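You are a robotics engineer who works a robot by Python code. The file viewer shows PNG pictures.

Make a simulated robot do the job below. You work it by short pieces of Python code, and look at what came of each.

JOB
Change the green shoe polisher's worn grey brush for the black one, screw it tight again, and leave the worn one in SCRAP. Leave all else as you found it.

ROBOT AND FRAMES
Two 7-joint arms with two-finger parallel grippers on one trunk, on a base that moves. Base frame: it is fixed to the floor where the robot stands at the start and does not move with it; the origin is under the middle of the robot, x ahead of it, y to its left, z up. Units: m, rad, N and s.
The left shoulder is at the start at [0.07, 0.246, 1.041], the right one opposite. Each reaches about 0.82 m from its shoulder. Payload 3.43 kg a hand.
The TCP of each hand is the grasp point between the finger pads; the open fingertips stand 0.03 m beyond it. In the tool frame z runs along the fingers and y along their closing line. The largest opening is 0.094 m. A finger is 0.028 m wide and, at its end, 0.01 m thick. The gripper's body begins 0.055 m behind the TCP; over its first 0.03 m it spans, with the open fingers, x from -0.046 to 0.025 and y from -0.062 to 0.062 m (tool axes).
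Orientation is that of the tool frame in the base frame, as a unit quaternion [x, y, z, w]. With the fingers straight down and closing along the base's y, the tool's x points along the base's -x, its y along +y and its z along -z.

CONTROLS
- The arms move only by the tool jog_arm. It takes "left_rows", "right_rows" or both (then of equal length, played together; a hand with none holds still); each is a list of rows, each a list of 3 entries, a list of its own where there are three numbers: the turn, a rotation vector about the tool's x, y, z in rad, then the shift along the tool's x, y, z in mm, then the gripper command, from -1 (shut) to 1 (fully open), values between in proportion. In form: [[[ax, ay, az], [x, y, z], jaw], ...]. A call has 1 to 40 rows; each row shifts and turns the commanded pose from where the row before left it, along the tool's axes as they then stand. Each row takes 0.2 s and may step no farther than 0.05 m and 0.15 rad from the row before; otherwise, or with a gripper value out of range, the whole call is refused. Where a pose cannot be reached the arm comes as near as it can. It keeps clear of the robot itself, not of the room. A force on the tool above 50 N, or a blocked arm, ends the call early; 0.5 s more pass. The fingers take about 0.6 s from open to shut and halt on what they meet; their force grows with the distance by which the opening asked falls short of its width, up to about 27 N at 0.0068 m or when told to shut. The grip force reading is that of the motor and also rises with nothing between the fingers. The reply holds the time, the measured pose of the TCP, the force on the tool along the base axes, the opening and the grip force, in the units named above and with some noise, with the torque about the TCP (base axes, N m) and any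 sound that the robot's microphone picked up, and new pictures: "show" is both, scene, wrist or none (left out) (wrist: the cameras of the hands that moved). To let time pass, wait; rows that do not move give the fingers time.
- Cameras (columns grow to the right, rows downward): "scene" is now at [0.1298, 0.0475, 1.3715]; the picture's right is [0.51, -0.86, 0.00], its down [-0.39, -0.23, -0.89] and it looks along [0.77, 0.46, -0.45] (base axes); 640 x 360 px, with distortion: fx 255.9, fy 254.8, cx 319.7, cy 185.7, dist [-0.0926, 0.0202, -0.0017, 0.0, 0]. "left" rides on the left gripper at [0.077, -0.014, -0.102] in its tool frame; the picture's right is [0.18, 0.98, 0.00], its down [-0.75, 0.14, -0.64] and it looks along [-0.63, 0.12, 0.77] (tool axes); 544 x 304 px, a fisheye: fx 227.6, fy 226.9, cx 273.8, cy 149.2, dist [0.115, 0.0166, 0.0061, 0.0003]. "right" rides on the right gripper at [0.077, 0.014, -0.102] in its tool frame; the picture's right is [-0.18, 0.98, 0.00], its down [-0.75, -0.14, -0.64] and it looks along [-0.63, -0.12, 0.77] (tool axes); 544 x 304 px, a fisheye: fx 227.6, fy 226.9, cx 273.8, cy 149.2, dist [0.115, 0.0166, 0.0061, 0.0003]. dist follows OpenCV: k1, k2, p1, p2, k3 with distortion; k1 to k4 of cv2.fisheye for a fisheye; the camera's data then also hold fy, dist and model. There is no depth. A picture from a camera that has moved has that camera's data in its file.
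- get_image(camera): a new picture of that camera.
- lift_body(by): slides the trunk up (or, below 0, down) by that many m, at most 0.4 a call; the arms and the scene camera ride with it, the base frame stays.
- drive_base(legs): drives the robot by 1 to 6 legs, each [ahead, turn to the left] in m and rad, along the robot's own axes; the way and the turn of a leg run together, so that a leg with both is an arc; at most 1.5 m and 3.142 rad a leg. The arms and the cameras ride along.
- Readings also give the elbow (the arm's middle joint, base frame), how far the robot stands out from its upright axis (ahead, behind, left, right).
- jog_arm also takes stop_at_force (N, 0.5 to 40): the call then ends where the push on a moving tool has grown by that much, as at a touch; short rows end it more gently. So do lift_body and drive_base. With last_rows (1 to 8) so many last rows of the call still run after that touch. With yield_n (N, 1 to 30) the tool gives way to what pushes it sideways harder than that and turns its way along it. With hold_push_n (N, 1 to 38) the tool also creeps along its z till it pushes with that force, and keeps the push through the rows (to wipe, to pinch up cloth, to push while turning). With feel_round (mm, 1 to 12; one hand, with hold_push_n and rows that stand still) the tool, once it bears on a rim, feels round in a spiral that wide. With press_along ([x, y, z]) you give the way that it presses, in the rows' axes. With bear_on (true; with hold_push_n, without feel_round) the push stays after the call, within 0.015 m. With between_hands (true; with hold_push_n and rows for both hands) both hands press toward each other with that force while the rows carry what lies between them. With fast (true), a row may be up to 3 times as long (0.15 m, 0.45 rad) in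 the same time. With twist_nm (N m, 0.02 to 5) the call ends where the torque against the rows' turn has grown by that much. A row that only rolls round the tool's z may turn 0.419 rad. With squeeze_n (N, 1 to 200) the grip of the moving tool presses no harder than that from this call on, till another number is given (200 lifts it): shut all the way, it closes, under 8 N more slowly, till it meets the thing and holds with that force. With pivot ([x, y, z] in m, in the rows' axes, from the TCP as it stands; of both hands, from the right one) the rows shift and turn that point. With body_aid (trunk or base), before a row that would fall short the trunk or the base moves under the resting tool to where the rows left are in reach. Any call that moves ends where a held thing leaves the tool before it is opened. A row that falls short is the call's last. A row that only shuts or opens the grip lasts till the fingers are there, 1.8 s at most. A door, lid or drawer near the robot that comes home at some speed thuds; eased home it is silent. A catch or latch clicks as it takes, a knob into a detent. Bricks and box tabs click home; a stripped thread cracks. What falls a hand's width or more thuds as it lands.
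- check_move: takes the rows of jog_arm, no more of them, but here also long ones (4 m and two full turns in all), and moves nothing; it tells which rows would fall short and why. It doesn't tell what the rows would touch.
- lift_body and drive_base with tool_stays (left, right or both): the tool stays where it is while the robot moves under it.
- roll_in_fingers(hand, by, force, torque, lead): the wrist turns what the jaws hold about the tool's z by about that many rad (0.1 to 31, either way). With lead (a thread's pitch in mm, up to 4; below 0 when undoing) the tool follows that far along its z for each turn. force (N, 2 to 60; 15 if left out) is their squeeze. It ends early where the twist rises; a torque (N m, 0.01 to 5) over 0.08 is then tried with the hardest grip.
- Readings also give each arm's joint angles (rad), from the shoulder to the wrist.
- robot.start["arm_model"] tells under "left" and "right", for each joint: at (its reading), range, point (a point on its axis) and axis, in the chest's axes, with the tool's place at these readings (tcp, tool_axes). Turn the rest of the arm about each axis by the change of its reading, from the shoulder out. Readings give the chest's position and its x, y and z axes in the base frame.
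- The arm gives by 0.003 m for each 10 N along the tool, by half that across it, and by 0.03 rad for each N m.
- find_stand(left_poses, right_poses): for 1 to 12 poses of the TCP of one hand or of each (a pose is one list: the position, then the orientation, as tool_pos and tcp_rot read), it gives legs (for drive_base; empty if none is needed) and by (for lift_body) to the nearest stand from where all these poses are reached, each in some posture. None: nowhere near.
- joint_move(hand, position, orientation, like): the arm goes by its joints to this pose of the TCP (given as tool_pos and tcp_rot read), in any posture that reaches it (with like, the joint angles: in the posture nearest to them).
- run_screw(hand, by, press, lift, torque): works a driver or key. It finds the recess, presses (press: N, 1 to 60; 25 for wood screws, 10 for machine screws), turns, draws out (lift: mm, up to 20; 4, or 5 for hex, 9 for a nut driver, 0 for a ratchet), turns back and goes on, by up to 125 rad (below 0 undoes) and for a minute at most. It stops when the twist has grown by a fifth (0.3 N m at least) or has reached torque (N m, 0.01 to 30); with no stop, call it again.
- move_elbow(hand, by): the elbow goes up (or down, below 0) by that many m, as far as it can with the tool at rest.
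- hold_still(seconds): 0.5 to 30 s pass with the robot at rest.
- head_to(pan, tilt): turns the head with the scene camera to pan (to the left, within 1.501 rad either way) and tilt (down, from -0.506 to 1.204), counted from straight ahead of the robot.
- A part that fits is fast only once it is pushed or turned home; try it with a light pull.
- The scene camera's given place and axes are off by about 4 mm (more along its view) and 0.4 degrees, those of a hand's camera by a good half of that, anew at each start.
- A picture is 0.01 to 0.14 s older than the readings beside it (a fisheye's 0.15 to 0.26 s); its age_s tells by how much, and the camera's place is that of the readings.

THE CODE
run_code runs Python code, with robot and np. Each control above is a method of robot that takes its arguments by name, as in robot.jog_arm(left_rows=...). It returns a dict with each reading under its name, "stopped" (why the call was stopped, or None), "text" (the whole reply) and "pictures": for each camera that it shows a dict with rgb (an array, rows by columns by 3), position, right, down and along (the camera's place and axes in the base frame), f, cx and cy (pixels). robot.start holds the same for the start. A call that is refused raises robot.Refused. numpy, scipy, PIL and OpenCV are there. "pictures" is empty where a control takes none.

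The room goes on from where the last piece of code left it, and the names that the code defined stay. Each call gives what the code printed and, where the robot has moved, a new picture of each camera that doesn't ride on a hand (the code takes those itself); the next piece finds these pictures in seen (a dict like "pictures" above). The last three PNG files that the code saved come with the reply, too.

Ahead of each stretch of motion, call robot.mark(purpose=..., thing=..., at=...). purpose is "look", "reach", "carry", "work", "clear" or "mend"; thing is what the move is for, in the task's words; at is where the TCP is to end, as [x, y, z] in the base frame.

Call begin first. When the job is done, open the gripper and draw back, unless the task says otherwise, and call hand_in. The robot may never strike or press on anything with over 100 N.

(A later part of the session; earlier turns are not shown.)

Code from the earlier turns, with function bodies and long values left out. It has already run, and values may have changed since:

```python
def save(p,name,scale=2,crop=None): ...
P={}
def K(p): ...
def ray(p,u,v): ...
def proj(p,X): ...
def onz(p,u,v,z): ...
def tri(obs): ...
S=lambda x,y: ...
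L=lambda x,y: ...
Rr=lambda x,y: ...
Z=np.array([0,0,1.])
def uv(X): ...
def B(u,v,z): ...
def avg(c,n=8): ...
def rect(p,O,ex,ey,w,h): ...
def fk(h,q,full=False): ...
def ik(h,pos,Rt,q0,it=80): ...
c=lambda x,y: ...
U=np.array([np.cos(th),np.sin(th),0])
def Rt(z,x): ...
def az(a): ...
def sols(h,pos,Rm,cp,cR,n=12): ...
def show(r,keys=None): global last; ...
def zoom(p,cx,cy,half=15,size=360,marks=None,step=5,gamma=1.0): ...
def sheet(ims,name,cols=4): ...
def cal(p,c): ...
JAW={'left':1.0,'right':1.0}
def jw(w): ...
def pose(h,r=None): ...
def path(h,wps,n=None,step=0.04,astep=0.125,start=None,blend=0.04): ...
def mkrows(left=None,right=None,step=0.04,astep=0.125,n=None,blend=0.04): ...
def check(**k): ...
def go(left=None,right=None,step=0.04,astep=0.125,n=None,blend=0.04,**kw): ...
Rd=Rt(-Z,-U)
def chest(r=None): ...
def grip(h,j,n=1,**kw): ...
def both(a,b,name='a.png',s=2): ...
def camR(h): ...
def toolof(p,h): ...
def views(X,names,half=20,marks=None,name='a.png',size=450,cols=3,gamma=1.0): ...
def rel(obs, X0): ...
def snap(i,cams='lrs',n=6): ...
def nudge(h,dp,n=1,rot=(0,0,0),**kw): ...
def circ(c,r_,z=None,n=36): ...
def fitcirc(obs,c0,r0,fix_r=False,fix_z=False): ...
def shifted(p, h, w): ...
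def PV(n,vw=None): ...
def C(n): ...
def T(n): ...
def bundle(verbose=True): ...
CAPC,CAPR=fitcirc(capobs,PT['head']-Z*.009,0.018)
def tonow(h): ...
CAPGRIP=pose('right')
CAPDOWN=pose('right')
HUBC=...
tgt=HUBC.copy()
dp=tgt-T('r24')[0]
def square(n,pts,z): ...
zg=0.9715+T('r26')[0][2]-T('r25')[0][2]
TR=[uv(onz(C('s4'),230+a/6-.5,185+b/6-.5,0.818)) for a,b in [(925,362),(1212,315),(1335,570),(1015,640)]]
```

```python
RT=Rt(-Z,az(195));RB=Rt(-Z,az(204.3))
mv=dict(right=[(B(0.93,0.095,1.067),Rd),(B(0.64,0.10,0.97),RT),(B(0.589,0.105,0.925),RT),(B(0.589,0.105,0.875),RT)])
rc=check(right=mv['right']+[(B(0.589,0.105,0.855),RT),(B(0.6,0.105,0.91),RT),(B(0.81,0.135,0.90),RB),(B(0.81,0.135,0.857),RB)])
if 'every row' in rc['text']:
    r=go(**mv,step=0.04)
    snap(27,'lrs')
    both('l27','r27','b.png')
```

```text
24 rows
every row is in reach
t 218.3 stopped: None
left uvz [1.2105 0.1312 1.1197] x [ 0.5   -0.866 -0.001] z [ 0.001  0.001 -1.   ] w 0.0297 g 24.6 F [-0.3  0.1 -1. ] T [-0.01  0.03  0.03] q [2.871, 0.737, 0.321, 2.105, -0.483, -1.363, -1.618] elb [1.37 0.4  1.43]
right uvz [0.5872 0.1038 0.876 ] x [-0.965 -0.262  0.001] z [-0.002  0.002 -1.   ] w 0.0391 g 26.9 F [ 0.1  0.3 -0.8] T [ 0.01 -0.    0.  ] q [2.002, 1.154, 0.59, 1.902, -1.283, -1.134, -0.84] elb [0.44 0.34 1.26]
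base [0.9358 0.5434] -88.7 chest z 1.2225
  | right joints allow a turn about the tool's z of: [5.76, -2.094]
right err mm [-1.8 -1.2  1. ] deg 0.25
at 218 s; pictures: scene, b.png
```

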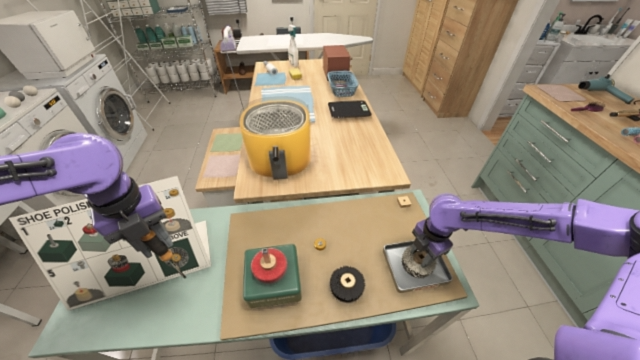

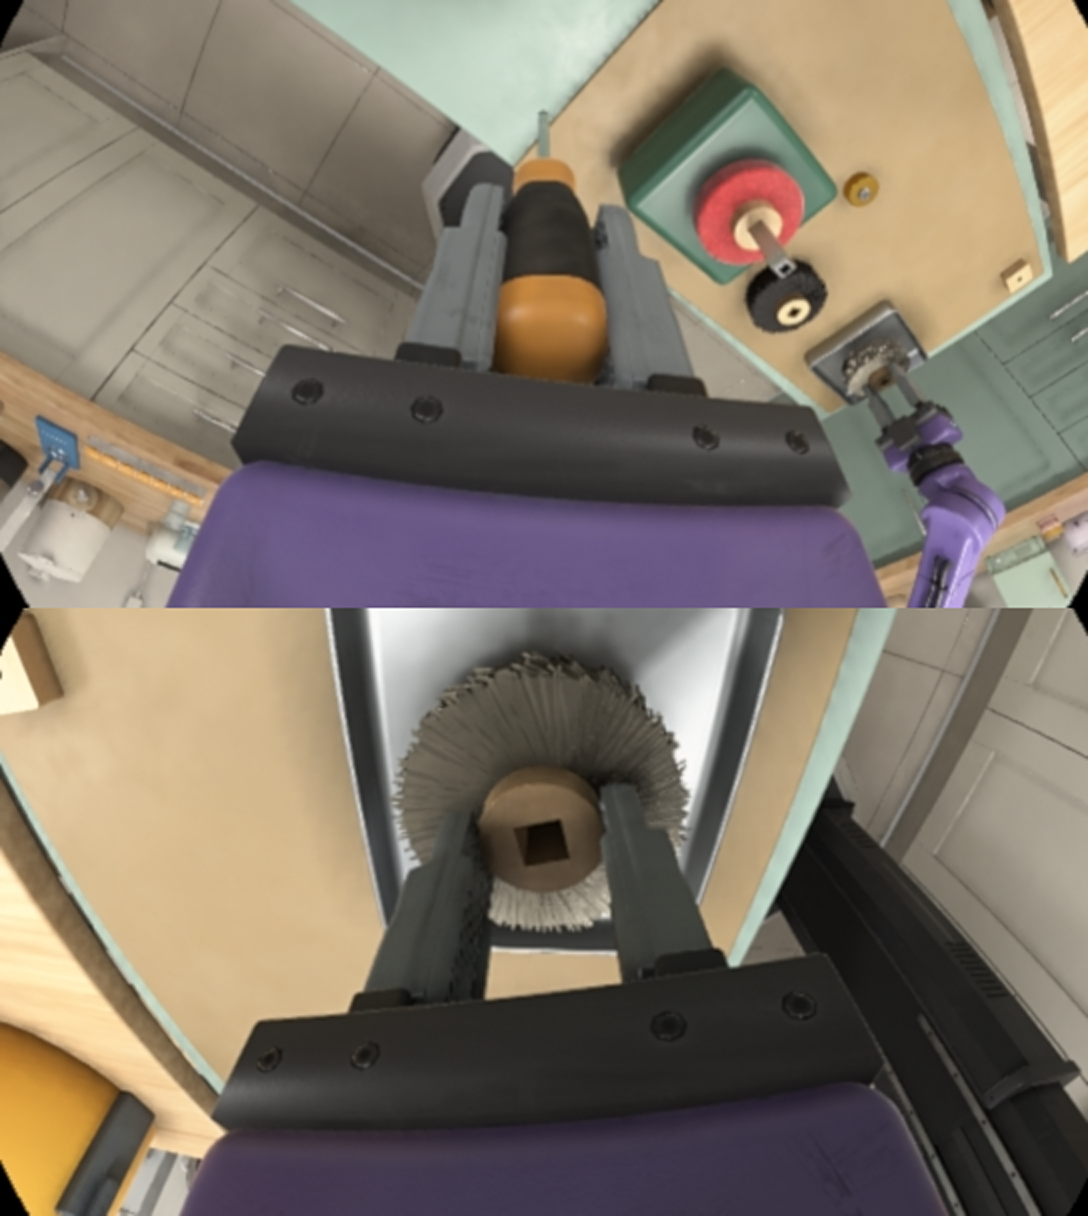

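```python
r=nudge('right',-Z*0.024,8,stop_at_force=3)
if r['stopped']:
    robot.mark(purpose='clear',thing='worn grey brush',at=(pose('right')[0]+Z*0.04).tolist())
    r=grip('right',jw(.06))
    robot.mark(purpose='reach',thing='black brush',at=B(0.810,0.135,0.857).tolist())
    r=go(right=[(B(0.592,0.105,0.925),RT),(B(0.79,0.132,0.92),RB),(B(0.810,0.135,0.888),RB)],step=0.035,blend=0.06)
    snap(28,'lrs')
    sheet([zoom(P['r28'],271,97,35,500,step=10),zoom(P['l27'],384,120,25,500),rect(C('s3'),B(0.68,0.182,0.88),-U*.00036,-Z*.00036,500,500)],'a.png',3)
    print(uv(T('r28')[0]),uv(T('r28')[1][:,0]))
```

```text
t 220.1 stopped: stopped in row 6 (right hand): the force on the tool changed by as much as was asked; the commanded pose now lies on the row's line, as far along as the tool got
left uvz [1.2106 0.1313 1.1196] x [ 0.5   -0.866  0.   ] z [ 0.  0. -1.] w 0.0297 g 24.8 F [-0.3 -0.4 -1.2] T [0.04 0.01 0.  ] q [2.871, 0.737, 0.321, 2.105, -0.483, -1.363, -1.618] elb [1.37 0.4  1.43]
right uvz [0.5882 0.1046 0.8624] x [-0.965 -0.262 -0.   ] z [ 0.  0. -1.] w 0.0391 g 26.6 F [-1.3 -0.1 -0.4] T [-0.06 -0.03  0.02] q [1.969, 1.133, 0.585, 1.883, -1.302, -1.087, -0.846] elb [0.44 0.33 1.25]
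base [0.9358 0.5434] -88.7 chest z 1.2225
  | right joints allow a turn about the tool's z of: [5.76, -2.094]
  | stopped in row 6 (right hand): the force on the tool changed by as much as was asked; the commanded pose now lies on the row's line, as far along as the tool got
t 220.7 stopped: None
left uvz [1.2106 0.1312 1.1197] x [ 0.5   -0.866  0.   ] z [ 0.  0. -1.] w 0.0297 g 24.2 F [ 1.2 -0.9 -0.7] T [ 0.02 -0.01 -0.01] q [2.871, 0.737, 0.321, 2.105, -0.483, -1.363, -1.618] elb [1.37 0.4  1.43]
right uvz [0.5882 0.1045 0.8623] x [-0.965 -0.262 -0.   ] z [ 0.  0. -1.] w 0.06 g 0.1 F [-0.3 -0.5 -0.5] T [ 0.03 -0.03  0.03] q [1.967, 1.131, 0.585, 1.881, -1.302, -1.087, -0.848] elb [0.44 0.33 1.25]
base [0.9358 0.5434] -88.7 chest z 1.2225
  | right joints allow a turn about the tool's z of: [5.76, -2.094]
t 223.3 stopped: None
left uvz [1.2108 0.1312 1.1196] x [ 0.5   -0.866  0.   ] z [ 0.  0. -1.] w 0.0297 g 24.5 F [-0.   0.7 -1.9] T [-0.01  0.02 -0.01] q [2.869, 0.737, 0.321, 2.105, -0.485, -1.361, -1.618] elb [1.37 0.4  1.43]
right uvz [0.8107 0.134  0.8883] x [-0.911 -0.412  0.   ] z [-0.002  0.004 -1.   ] w 0.06 g 0.0 F [-1.4  0.5  0.4] T [ 0.   -0.01  0.01] q [1.89, 0.569, 0.782, 2.012, -1.278, -1.065, -0.356] elb [0.56 0.22 1.28]
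base [0.9358 0.5434] -88.7 chest z 1.2231
  | right joints allow a turn about the tool's z of: [4.712, -2.618]
right err mm [ 0.7 -1.   0.3] deg 0.26
[0.8094 0.1343 0.8885] [-0.9108 -0.4128 -0.0006]
at 223 s; pictures: scene, a.png
```

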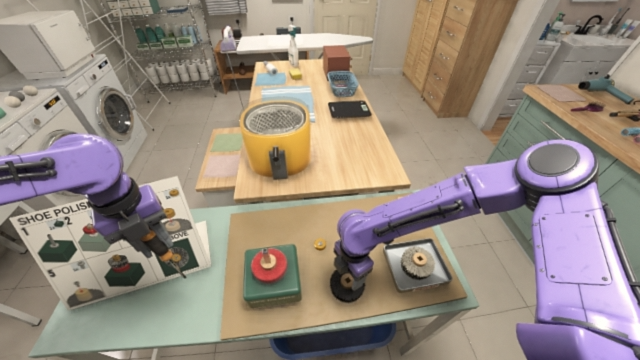

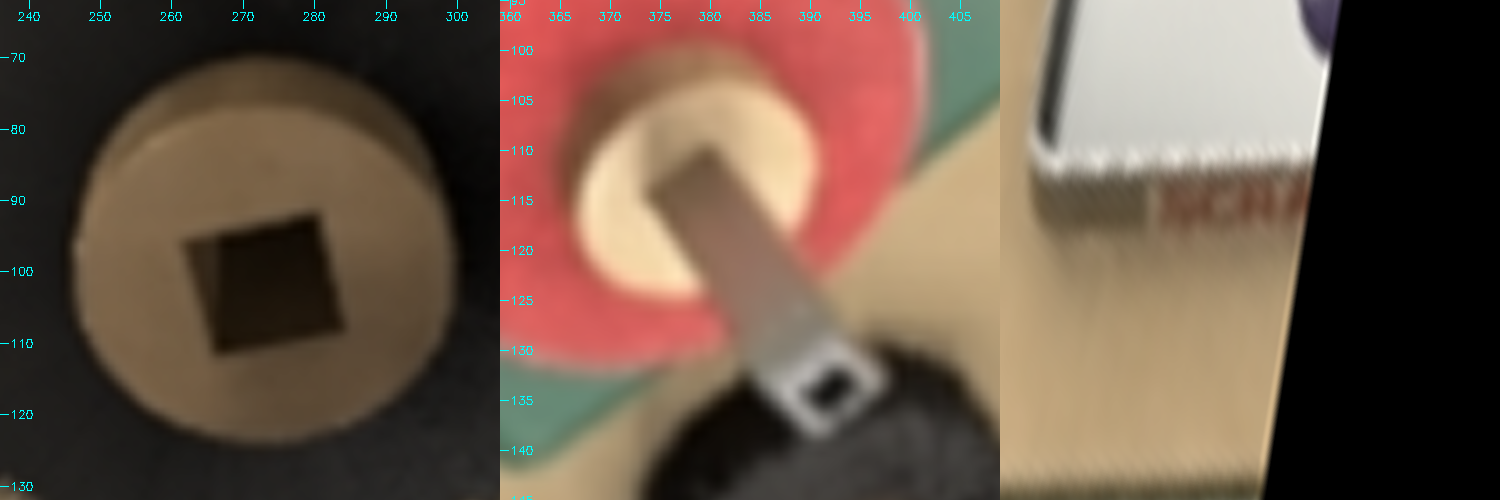

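```python
BC,ba=square('r28',[(261.3,95.7),(280.7,91.7),(284.5,108),(266,111.8)],0.8385)
tgt=BC.copy();tgt[2]=0.8578
dp=tgt-T('r28')[0];print(uv(dp))
r=go(right=[(pose('right')[0]+dp,pose('right')[1],jw(.052))],step=0.012)
print(uv(tonow('right')[0]-tgt)*1000)
r=grip('right',-1,2)
snap(29,'r')
sheet([zoom(P['r26'],270,115,40,600,gamma=.7),zoom(P['r29'],270,115,40,600,gamma=.7)],'a.png',2)
```

```text
r28 centre [0.812  0.1363] side 0.0141 yaw 26.8
[ 0.0026  0.002  -0.0307]
t 224.8 stopped: None
left uvz [1.2108 0.1312 1.1196] x [ 0.5   -0.866  0.   ] z [ 0.  0. -1.] w 0.0297 g 24.5 F [-0.   0.9 -0.9] T [-0.    0.01  0.  ] q [2.869, 0.737, 0.321, 2.105, -0.485, -1.361, -1.618] elb [1.37 0.4  1.43]
right uvz [0.8116 0.1369 0.8576] x [-0.911 -0.412 -0.002] z [ 0.     0.004 -1.   ] w 0.0529 g 0.0 F [-0.2  0.8  0.2] T [-0.01  0.04  0.01] q [1.822, 0.524, 0.757, 1.965, -1.351, -1.004, -0.34] elb [0.57 0.21 1.27]
base [0.9358 0.5434] -88.7 chest z 1.2231
  | right joints allow a turn about the tool's z of: [4.887, -2.618]
right err mm [-1.7  0.9 -0. ] deg 0.11
[-0.0645 -1.6238 -0.1264]
t 225.5 stopped: None
left uvz [1.2106 0.1313 1.1197] x [ 0.5   -0.866  0.   ] z [ 0.  0. -1.] w 0.0297 g 24.5 F [-0.5 -1.1 -0.4] T [-0.02 -0.01  0.03] q [2.869, 0.737, 0.321, 2.105, -0.485, -1.361, -1.618] elb [1.37 0.4  1.43]
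right uvz [0.8116 0.1374 0.8574] x [-0.911 -0.412 -0.002] z [ 0.     0.004 -1.   ] w 0.0388 g 27.6 F [0.1 0.4 0.4] T [-0.01  0.03  0.03] q [1.822, 0.524, 0.757, 1.967, -1.351, -1.004, -0.34] elb [0.57 0.21 1.27]
base [0.9358 0.5434] -88.7 chest z 1.2231
  | right joints allow a turn about the tool's z of: [4.887, -2.618]
at 226 s; pictures: scene, a.png
```

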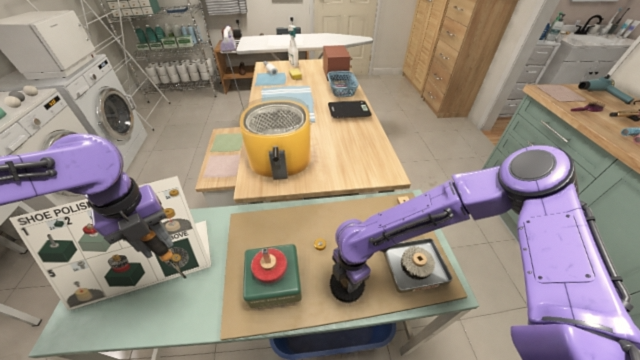

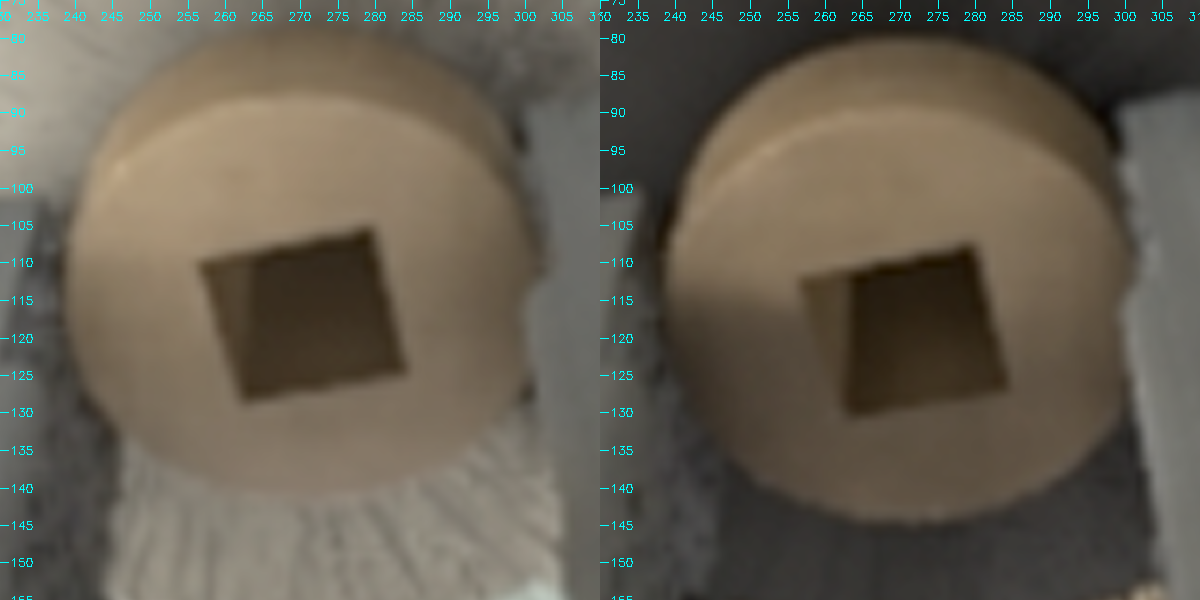

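```python
RP=Rt(-Z,az(179.6))
robot.mark(purpose='carry',thing='black brush',at=B(1.02,0.094,0.99).tolist())
r=go(right=[(B(0.815,0.135,0.93),RB),(B(0.88,0.118,1.075),Rt(-Z,az(190))),(B(1.0,0.097,1.072),RP),(B(1.020,0.094,1.0595),RP)],step=0.035,blend=0.06)
snap(30,'lrs')
print(uv(T('r30')[0]),uv(T('r30')[1][:,0]),uv(T('r30')[1][:,2]));print(uv(T('r26')[0]),uv(T('r26')[1][:,0]),uv(T('r26')[1][:,2]))
sheet([zoom(P['l26'],395,135,45,500,step=10),zoom(P['r26'],270,70,80,500,gamma=.7,step=20),zoom(P['l26'],411,162,15,500,gamma=.7),zoom(P['l30'],395,135,45,500,step=10),zoom(P['r30'],270,70,80,500,gamma=.7,step=20),zoom(P['l30'],411,162,15,500,gamma=.7)],'a.png',3)
```

```text
t 228.6 stopped: None
left uvz [1.2108 0.1312 1.1196] x [ 0.5   -0.866  0.   ] z [ 0.  0. -1.] w 0.0297 g 24.8 F [-0.1 -0.5 -1.6] T [0.   0.   0.01] q [2.871, 0.737, 0.321, 2.105, -0.482, -1.363, -1.618] elb [1.37 0.4  1.43]
right uvz [1.0225 0.0939 1.0611] x [-1.     0.004 -0.001] z [ 0.001 -0.004 -1.   ] w 0.0388 g 26.7 F [ 0.8 -0.3 -1.5] T [-0.01  0.06  0.03] q [2.129, -0.026, 1.051, 1.487, -0.524, -1.384, 0.072] elb [0.73 0.22 1.36]
base [0.9357 0.5434] -88.7 chest z 1.2228
  | right joints allow a turn about the tool's z of: [1.745, -4.014]
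right err mm [ 2.5 -0.1  1.6] deg 0.3
[1.0217 0.0941 1.0609] [-1.      0.0042 -0.0016] [ 0.0016 -0.0056 -1.    ]
[1.0212 0.0943 1.0609] [-1.      0.0072  0.0021] [-0.0021 -0.0037 -1.    ]
at 229 s; pictures: scene, a.png
```

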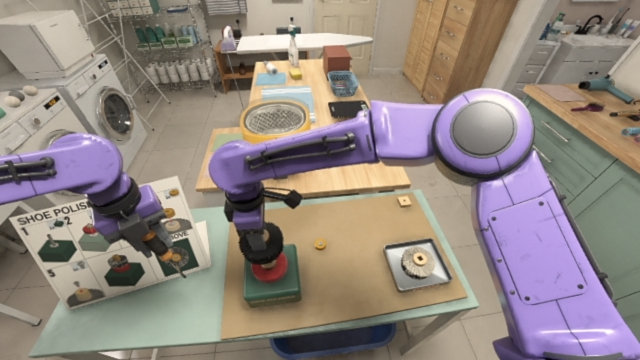

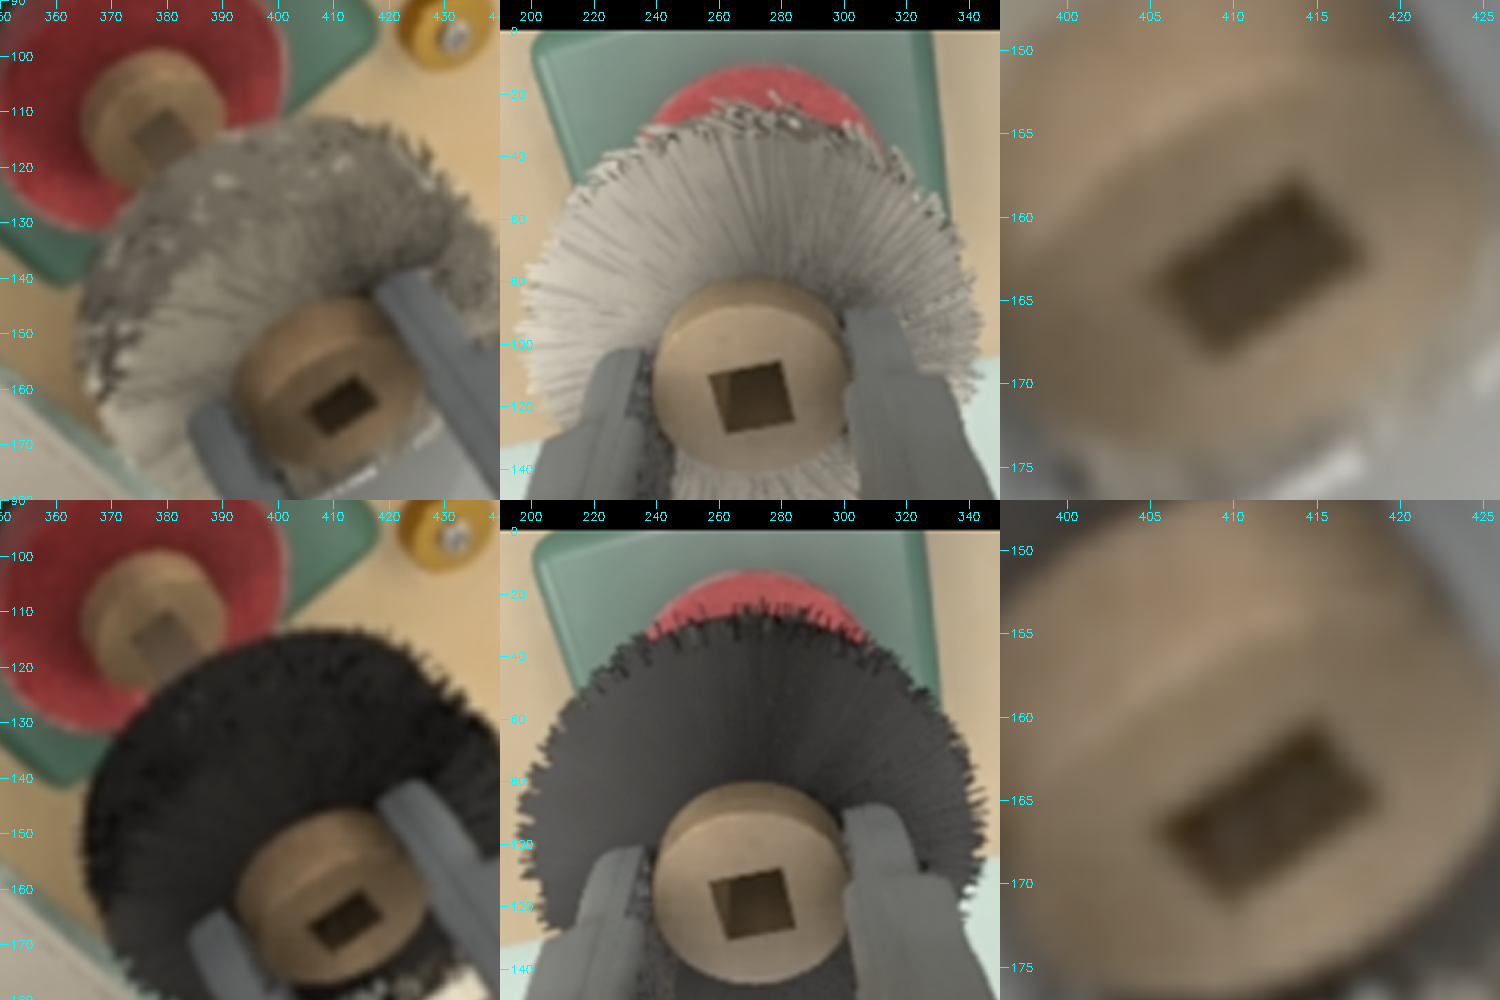

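```python
Xg=tri([(C('l26'),411.2,163.1),(C('r26'),270.7,117.2)]);Xb=tri([(C('l30'),412.2,165.8),(C('r30'),270.9,119.2)]);Xs=tri([(C('l27'),391.9,133.8),(C('r25'),270.3,123.3)])
print(uv(Xg[0]),Xg[1]);print(uv(Xb[0]),Xb[1]);print(uv(Xs[0]),Xs[1])
SP=Xs[0]
dl=SP-Xb[0];dl[2]=0;print(uv(dl))
def rowsrel(h,segs):
    R_=pose(h)[1];out=[]
    for dp,n in segs: out+=[[[0,0,0],(R_.T@dp*1000/n).tolist(),JAW[h]]]*n
    return out
if np.linalg.norm(dl)<0.003:
    robot.mark(purpose='work',thing='black brush onto the spindle',at=B(1.021,0.094,0.989).tolist())
    r=robot.jog_arm(right_rows=rowsrel('right',[(dl-Z*0.008,2),(-Z*0.072,18)]),stop_at_force=7);show(r)
    snap(31,'lr')
    sheet([zoom(P['l25'],390,130,45,500,step=10),zoom(P['r25'],270,115,45,500,gamma=.7,step=10),zoom(P['l31'],390,130,45,500,step=10),zoom(P['r31'],270,115,45,500,gamma=.7,step=10)],'a.png',2)
```

```text
[1.019  0.0937 1.0404] [[-0.4, 0.2], [-1.0, 0.1]]
[1.0186 0.0941 1.0444] [[-0.3, 0.2], [-0.6, 0.0]]
[1.0176 0.0942 0.9782] [[-0.1, 0.1], [-0.3, 0.0]]
[-0.001   0.0002  0.    ]
t 233.2 stopped: stopped in row 20 (right hand): the force on the tool changed by as much as was asked; the commanded pose now lies on the row's line, as far along as the tool got
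left uvz [1.2107 0.1313 1.1194] x [ 0.5   -0.866  0.   ] z [ 0.  0. -1.] w 0.0297 g 24.6 F [ 0.1  0.4 -1.4] T [-0.01  0.03 -0.02] q [2.871, 0.737, 0.321, 2.103, -0.482, -1.365, -1.618] elb [1.38 0.4  1.43]
right uvz [1.0204 0.095  0.9901] x [-1.     0.004 -0.001] z [ 0.001 -0.006 -1.   ] w 0.0388 g 27.0 F [-0.4  1.1  1.3] T [ 0.02  0.02 -0.04] q [2.018, -0.07, 0.969, 1.484, -0.656, -1.234, 0.052] elb [0.74 0.21 1.33]
base [0.9358 0.5434] -88.7 chest z 1.2217
  | right joints allow a turn about the tool's z of: [1.745, -3.491]
  | stopped in row 20 (right hand): the force on the tool changed by as much as was asked; the commanded pose now lies on the row's line, as far along as the tool got
at 233 s; pictures: scene, a.png
```

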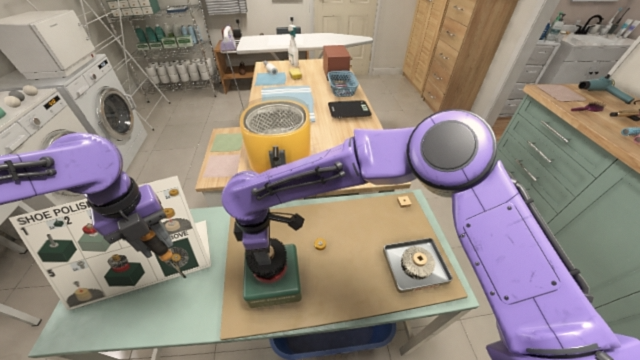

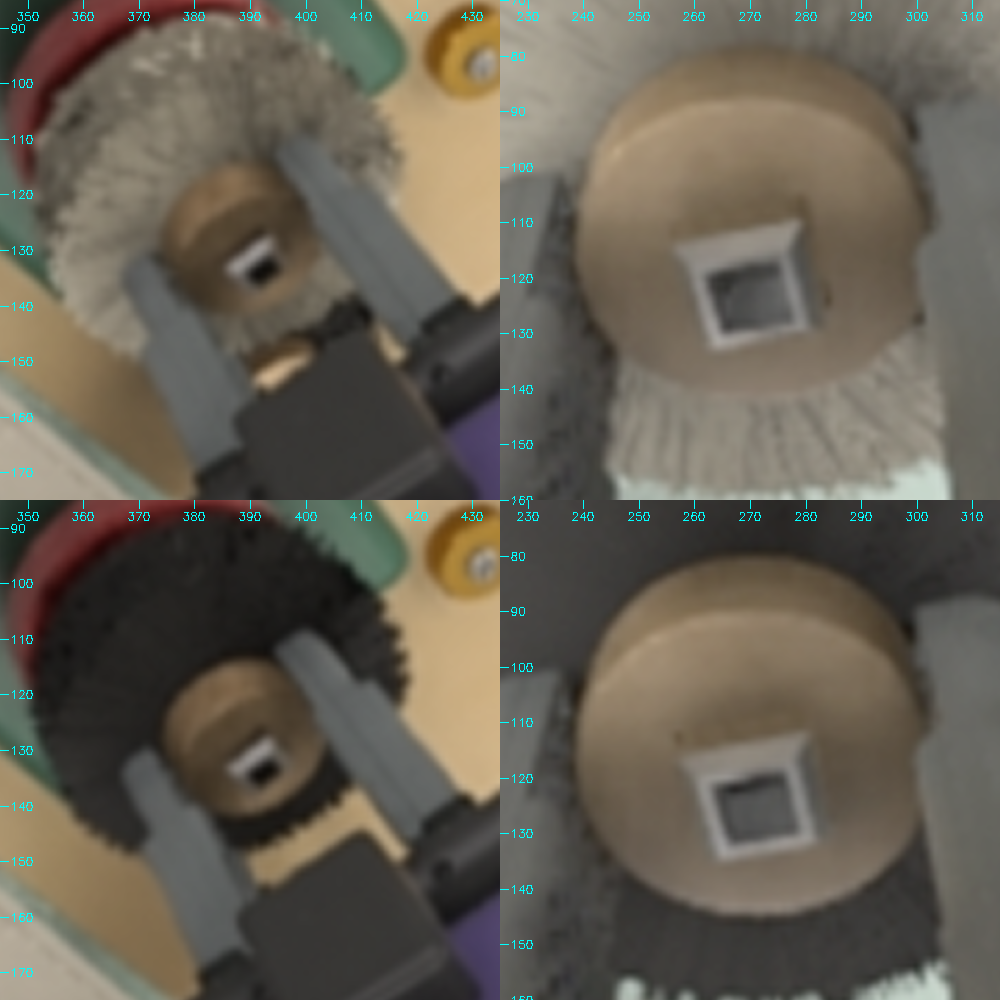

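```python
robot.mark(purpose='clear',thing='black brush',at=(pose('right')[0]+Z*0.04).tolist())
r=grip('right',jw(.058))
robot.mark(purpose='reach',thing='brass cap with its screw',at=CAPDOWN[0].tolist())
r=go(right=[(B(1.019,0.093,1.045),Rd),(B(0.875,0.0,1.02),Rd),(CAPDOWN[0]+Z*0.032,Rd)],step=0.038,blend=0.06)
snap(32,'lr')
print(uv(T('r32')[0]),uv(T('r23')[0]))
sheet([zoom(P['r32'],271,97,35,500,gamma=.7,step=10),zoom(P['l32'],430,95,20,500),zoom(P['l32'],390,128,25,500)],'a.png',3)
```

```text
t 233.8 stopped: None
left uvz [1.211  0.1313 1.1196] x [ 0.5   -0.866  0.   ] z [ 0.  0. -1.] w 0.0297 g 23.9 F [ 0.6  0.1 -0.7] T [ 0.    0.   -0.01] q [2.871, 0.737, 0.321, 2.103, -0.482, -1.365, -1.618] elb [1.38 0.4  1.43]
right uvz [1.0208 0.0947 0.99  ] x [-1.     0.004 -0.001] z [ 0.001 -0.006 -1.   ] w 0.0583 g 0.0 F [ 0.2 -0.5  0.2] T [-0.01 -0.    0.02] q [2.016, -0.07, 0.969, 1.482, -0.656, -1.232, 0.051] elb [0.74 0.2  1.33]
base [0.9358 0.5434] -88.7 chest z 1.2219
  | right joints allow a turn about the tool's z of: [1.745, -3.491]
t 237.0 stopped: None
left uvz [1.2107 0.1312 1.1197] x [ 0.5   -0.866 -0.001] z [ 0.001  0.001 -1.   ] w 0.0297 g 24.4 F [ 1.1  0.7 -0.9] T [-0.   -0.01  0.02] q [2.871, 0.737, 0.321, 2.105, -0.483, -1.363, -1.618] elb [1.37 0.4  1.43]
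right uvz [ 0.8652 -0.0103  0.8559] x [-1.     0.004 -0.001] z [ 0.001  0.004 -1.   ] w 0.0583 g 0.0 F [ 0.2  0.  -0.6] T [-0.05  0.02 -0.02] q [1.674, 0.194, 0.836, 1.244, -0.88, -1.11, -0.363] elb [0.66 0.18 1.23]
base [0.9357 0.5434] -88.7 chest z 1.2228
  | right joints allow a turn about the tool's z of: [4.014, -2.793]
right err mm [-1.6 -0.  -1.1] deg 0.33
[ 0.8654 -0.0109  0.8558] [ 0.8687 -0.0095  0.8244]
at 237 s; pictures: scene, a.png
```

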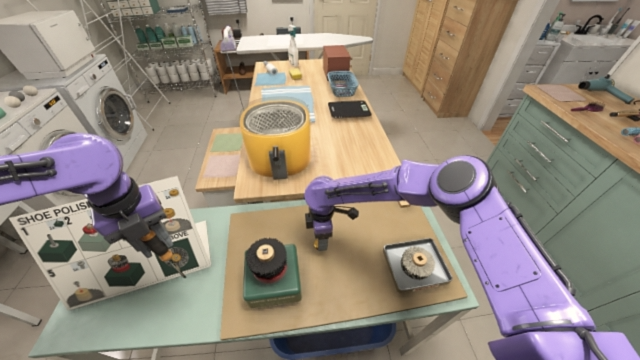

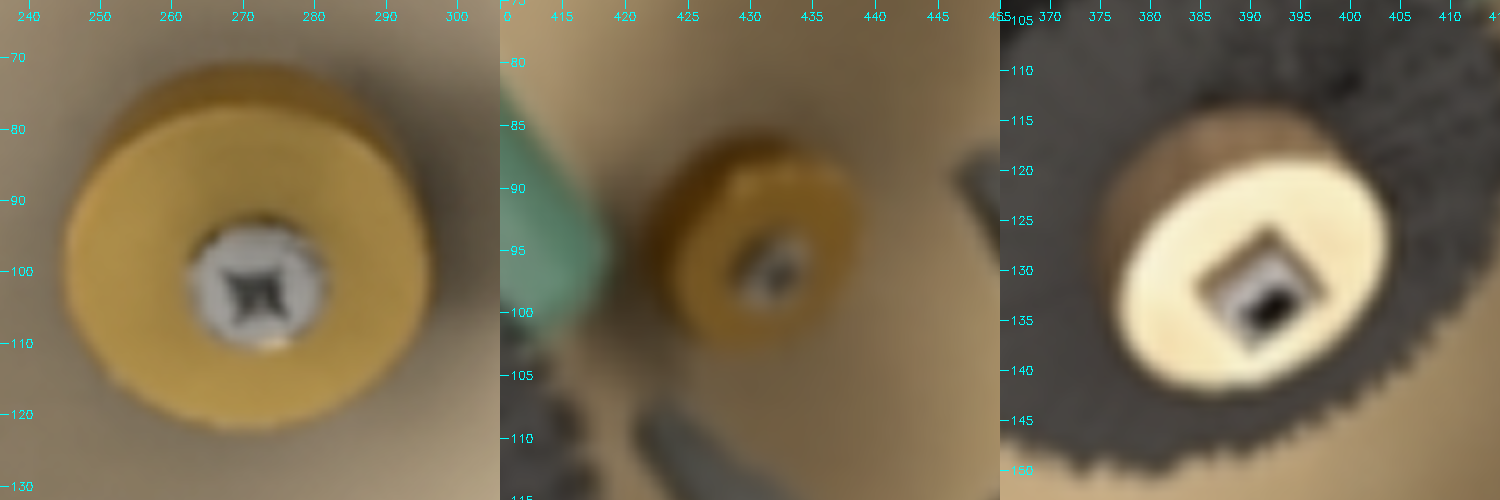

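```python
cc,_=fitcirc({'r32':[(245,98),(296.3,99),(271,76.2),(271,122.5),(252,83),(289.5,82.5),(253,115),(289,115.5)]},B(0.87,-0.01,0.8047),0.0188,fix_z=True)
tgt=cc-U*0.0018;tgt[2]=0.8250
dp=tgt-T('r32')[0];print(uv(dp))
r=go(right=[(pose('right')[0]+dp,pose('right')[1],jw(.05))],step=0.012)
print(uv(tonow('right')[0]-tgt)*1000)
r=grip('right',-1,2)
snap(33,'r')
sheet([zoom(P['r20'],270,115,40,600,gamma=.7),zoom(P['r33'],270,115,40,600,gamma=.7)],'a.png',2)
```

```text
circle [ 0.8676 -0.0116  0.8047] r 0.0191 rms mm 0.25
[ 0.0004 -0.0006 -0.0308]
t 238.5 stopped: None
left uvz [1.2107 0.1313 1.1197] x [ 0.5   -0.866  0.   ] z [ 0.  0. -1.] w 0.0297 g 24.5 F [ 0.6  0.8 -1.3] T [0.01 0.   0.03] q [2.871, 0.737, 0.321, 2.105, -0.483, -1.363, -1.618] elb [1.37 0.4  1.43]
right uvz [ 0.8666 -0.0106  0.8254] x [-1.     0.007 -0.002] z [ 0.002  0.01  -1.   ] w 0.0509 g 0.0 F [ 0.  -1.1 -0.2] T [-0.02 -0.   -0.02] q [1.604, 0.159, 0.817, 1.173, -0.895, -1.066, -0.393] elb [0.67 0.18 1.21]
base [0.9358 0.5434] -88.7 chest z 1.2228
  | right joints allow a turn about the tool's z of: [4.014, -2.793]
right err mm [1.  0.3 0.3] deg 0.37
[-0.6899  1.265   0.6119]
t 239.3 stopped: None
left uvz [1.2107 0.1314 1.1197] x [ 0.5   -0.866  0.   ] z [ 0.  0. -1.] w 0.0297 g 24.6 F [ 0.9 -0.4 -1.3] T [-0.03  0.   -0.01] q [2.871, 0.737, 0.321, 2.105, -0.483, -1.363, -1.618] elb [1.37 0.4  1.43]
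right uvz [ 0.8666 -0.0109  0.8253] x [-1.     0.009 -0.002] z [ 0.002  0.01  -1.   ] w 0.0376 g 27.3 F [-1.1  0.4  0.7] T [-0.02 -0.   -0.02] q [1.602, 0.157, 0.819, 1.169, -0.894, -1.068, -0.394] elb [0.67 0.18 1.21]
base [0.9357 0.5434] -88.7 chest z 1.2228
  | right joints allow a turn about the tool's z of: [4.014, -2.793]
at 239 s; pictures: scene, a.png
```

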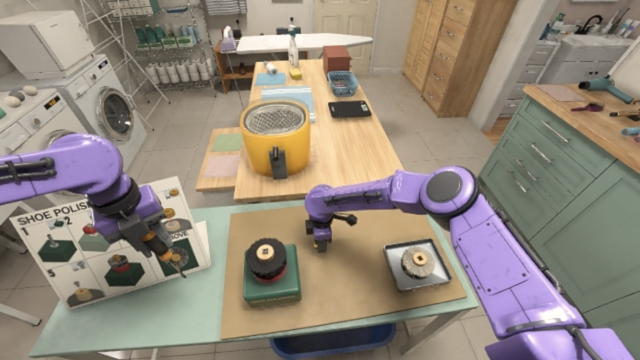

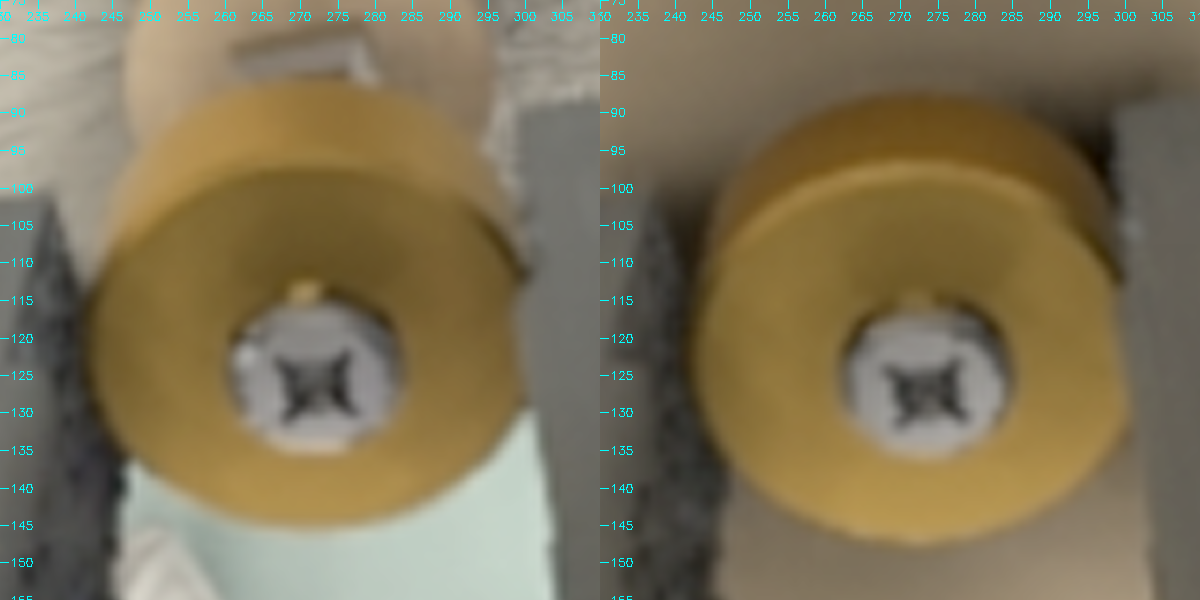

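```python
robot.mark(purpose='carry',thing='brass cap with its screw',at=CAPGRIP[0].tolist())
RC=Rt(B(0.002,0.006,-1),az(179.6))
r=go(right=[(B(0.872,-0.005,1.04),RC),(B(0.995,0.08,1.045),RC),(B(1.0155,0.094,1.022),RC)],step=0.032,blend=0.06)
snap(34,'lr')
print(uv(T('r34')[0]),uv(T('r19')[0]))
sheet([zoom(P['l19'],392,132,30,600,gamma=.7),zoom(P['r19'],270,110,42,600,gamma=.7),zoom(P['l34'],392,132,30,600,gamma=.7),zoom(P['r34'],270,110,42,600,gamma=.7)],'a.png',2)
```

```text
t 242.9 stopped: None
left uvz [1.2108 0.1312 1.1197] x [ 0.5   -0.866  0.   ] z [ 0.  0. -1.] w 0.0297 g 24.5 F [ 0.1 -0.3  0.3] T [ 0.01 -0.   -0.02] q [2.871, 0.737, 0.321, 2.103, -0.482, -1.365, -1.618] elb [1.37 0.4  1.43]
right uvz [1.0152 0.0951 1.0216] x [-1.     0.007 -0.001] z [ 0.001  0.006 -1.   ] w 0.0376 g 26.8 F [ 0.4  0.1 -0.8] T [0.02 0.02 0.01] q [2.073, -0.028, 1.004, 1.511, -0.593, -1.299, 0.054] elb [0.73 0.21 1.35]
base [0.9358 0.5434] -88.7 chest z 1.2225
  | right joints allow a turn about the tool's z of: [1.745, -3.84]
right err mm [-0.3  1.1 -0.4] deg 0.05
[1.0143 0.0944 1.022 ] [1.0169 0.0936 1.0033]
at 243 s; pictures: scene, a.png
```

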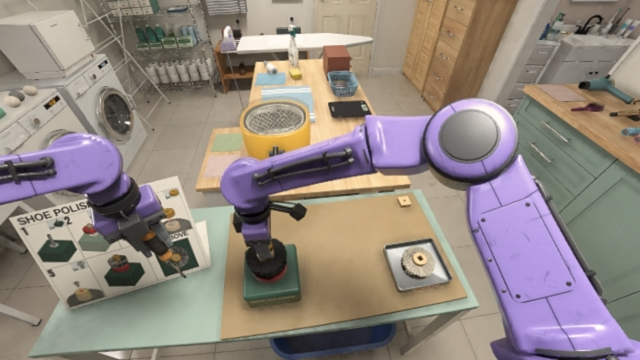

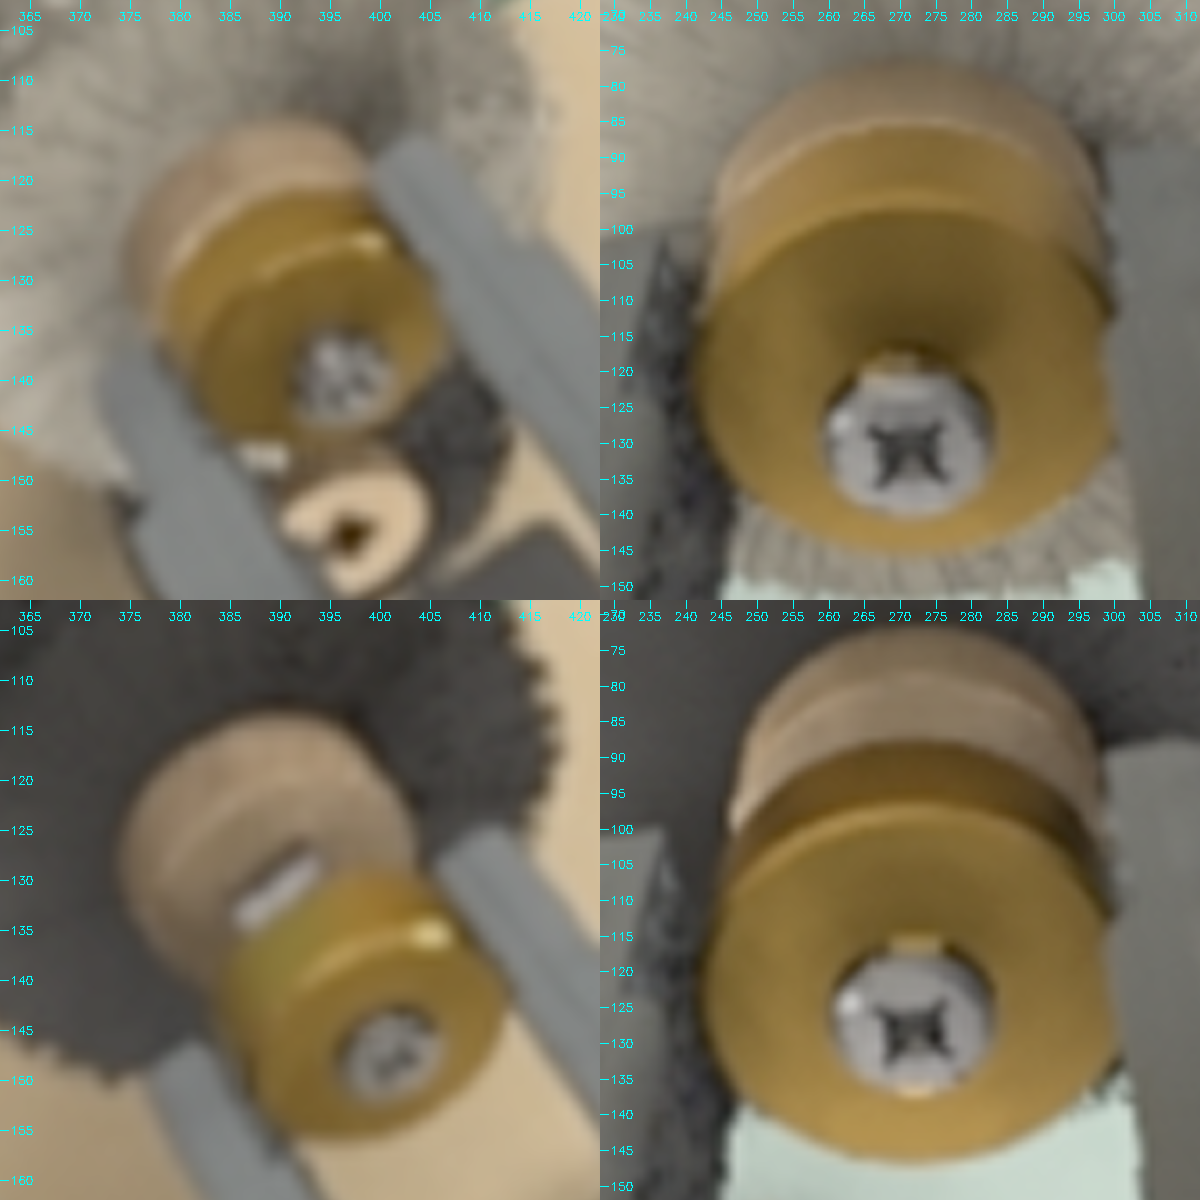

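```python
a_=tri([(C('l19'),396.3,140.3),(C('r19'),271.1,131.6)]);b_=tri([(C('l34'),401.5,148.0),(C('r34'),272.0,128.0)])
print(uv(a_[0]),a_[1],uv(b_[0]),b_[1])
capn,_=fitcirc({'r34':[(242.2,121),(271.5,96),(272,147),(250,103.5),(293,103),(251,139),(293,139)],'l34':[(386.7,149),(395,156),(412.5,141),(404,134),(393,138.5),(407,151.3)]},b_[0]-Z*.004,0.0188)
hubn,_=fitcirc({'r34':[(272,78.2),(256,83),(288,83),(248.5,92),(295.5,91)],'l32':[(376.7,134),(386,142.3),(403.8,127),(395,118.7),(383,123.2),(398.5,137)]},B(1.018,.094,.9715),0.02)
print(uv(hubn-capn)*1000)
mk=np.vstack([circ(capn,0.019),circ(hubn,0.02)])
sheet([zoom(P['l34'],392,135,30,600,proj(C('l34'),mk),gamma=.7),zoom(P['r34'],270,110,42,600,proj(C('r34'),mk),gamma=.7)],'a.png',2)
```

```text
[1.0181 0.0936 0.9936] [[0.1, -0.1], [0.4, -0.0]] [1.0156 0.0941 1.0085] [[-0.4, 0.2], [-0.9, 0.1]]
circle [1.0157 0.0943 1.003 ] r 0.0188 rms mm 0.38
circle [1.0192 0.0938 0.9731] r 0.0206 rms mm 0.39
[  3.4932  -0.5445 -29.9194]
at 243 s; pictures: a.png
```

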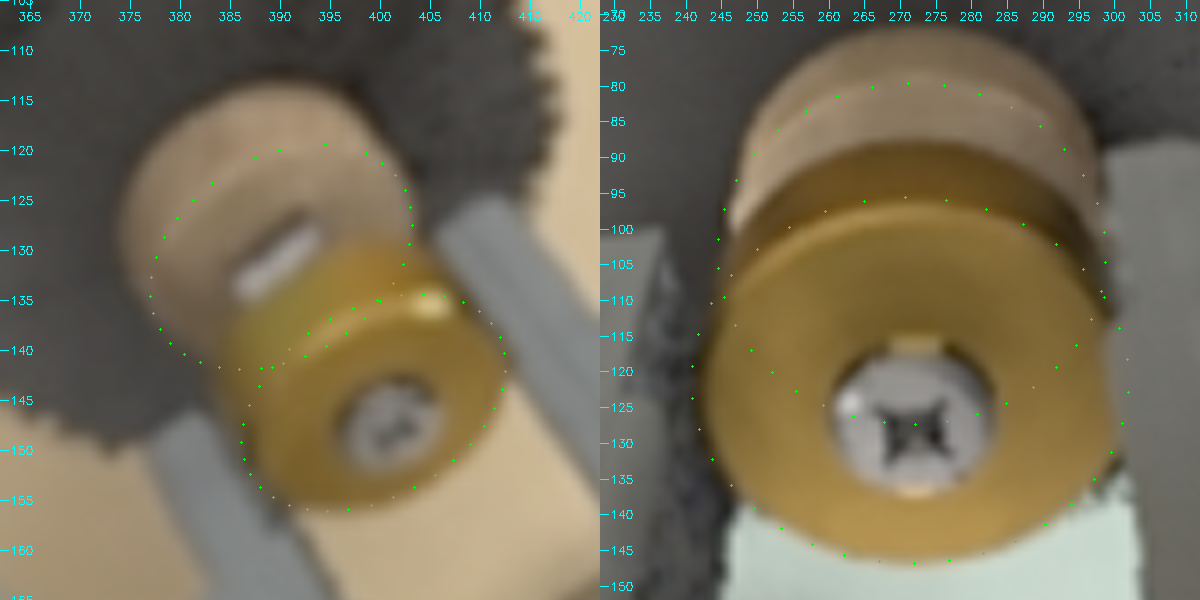

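```python
r=robot.jog_arm(right_rows=rowsrel('right',[(B(0.0026,-0.0004,-0.005),2),(-Z*0.021,8)]),stop_at_force=5);show(r)
snap(35,'lr')
print(uv(T('r35')[0]),uv(T('r19')[0]))
sheet([zoom(P['l19'],392,132,30,600,gamma=.7),zoom(P['r19'],270,110,42,600,gamma=.7),zoom(P['l35'],392,132,30,600,gamma=.7),zoom(P['r35'],270,110,42,600,gamma=.7)],'a.png',2)
```

```text
t 245.2 stopped: stopped in row 9 (right hand): the force on the tool changed by as much as was asked; the commanded pose now lies on the row's line, as far along as the tool got
left uvz [1.2107 0.1308 1.1193] x [ 0.5   -0.866 -0.001] z [ 0.001  0.001 -1.   ] w 0.0297 g 24.2 F [ 0.7  0.1 -1.1] T [-0.04  0.02 -0.01] q [2.871, 0.737, 0.321, 2.103, -0.482, -1.365, -1.618] elb [1.37 0.4  1.43]
right uvz [1.0169 0.0951 1.0032] x [-1.     0.007  0.002] z [-0.002 -0.002 -1.   ] w 0.0376 g 27.0 F [-1.3 -1.3 -1.2] T [-0.04  0.05  0.  ] q [2.051, -0.054, 0.977, 1.503, -0.625, -1.255, 0.052] elb [0.73 0.21 1.34]
base [0.9358 0.5434] -88.7 chest z 1.2224
  | right joints allow a turn about the tool's z of: [1.745, -3.491]
  | stopped in row 9 (right hand): the force on the tool changed by as much as was asked; the commanded pose now lies on the row's line, as far along as the tool got
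[1.0157 0.0941 1.0035] [1.0169 0.0936 1.0033]
at 245 s; pictures: scene, a.png
```

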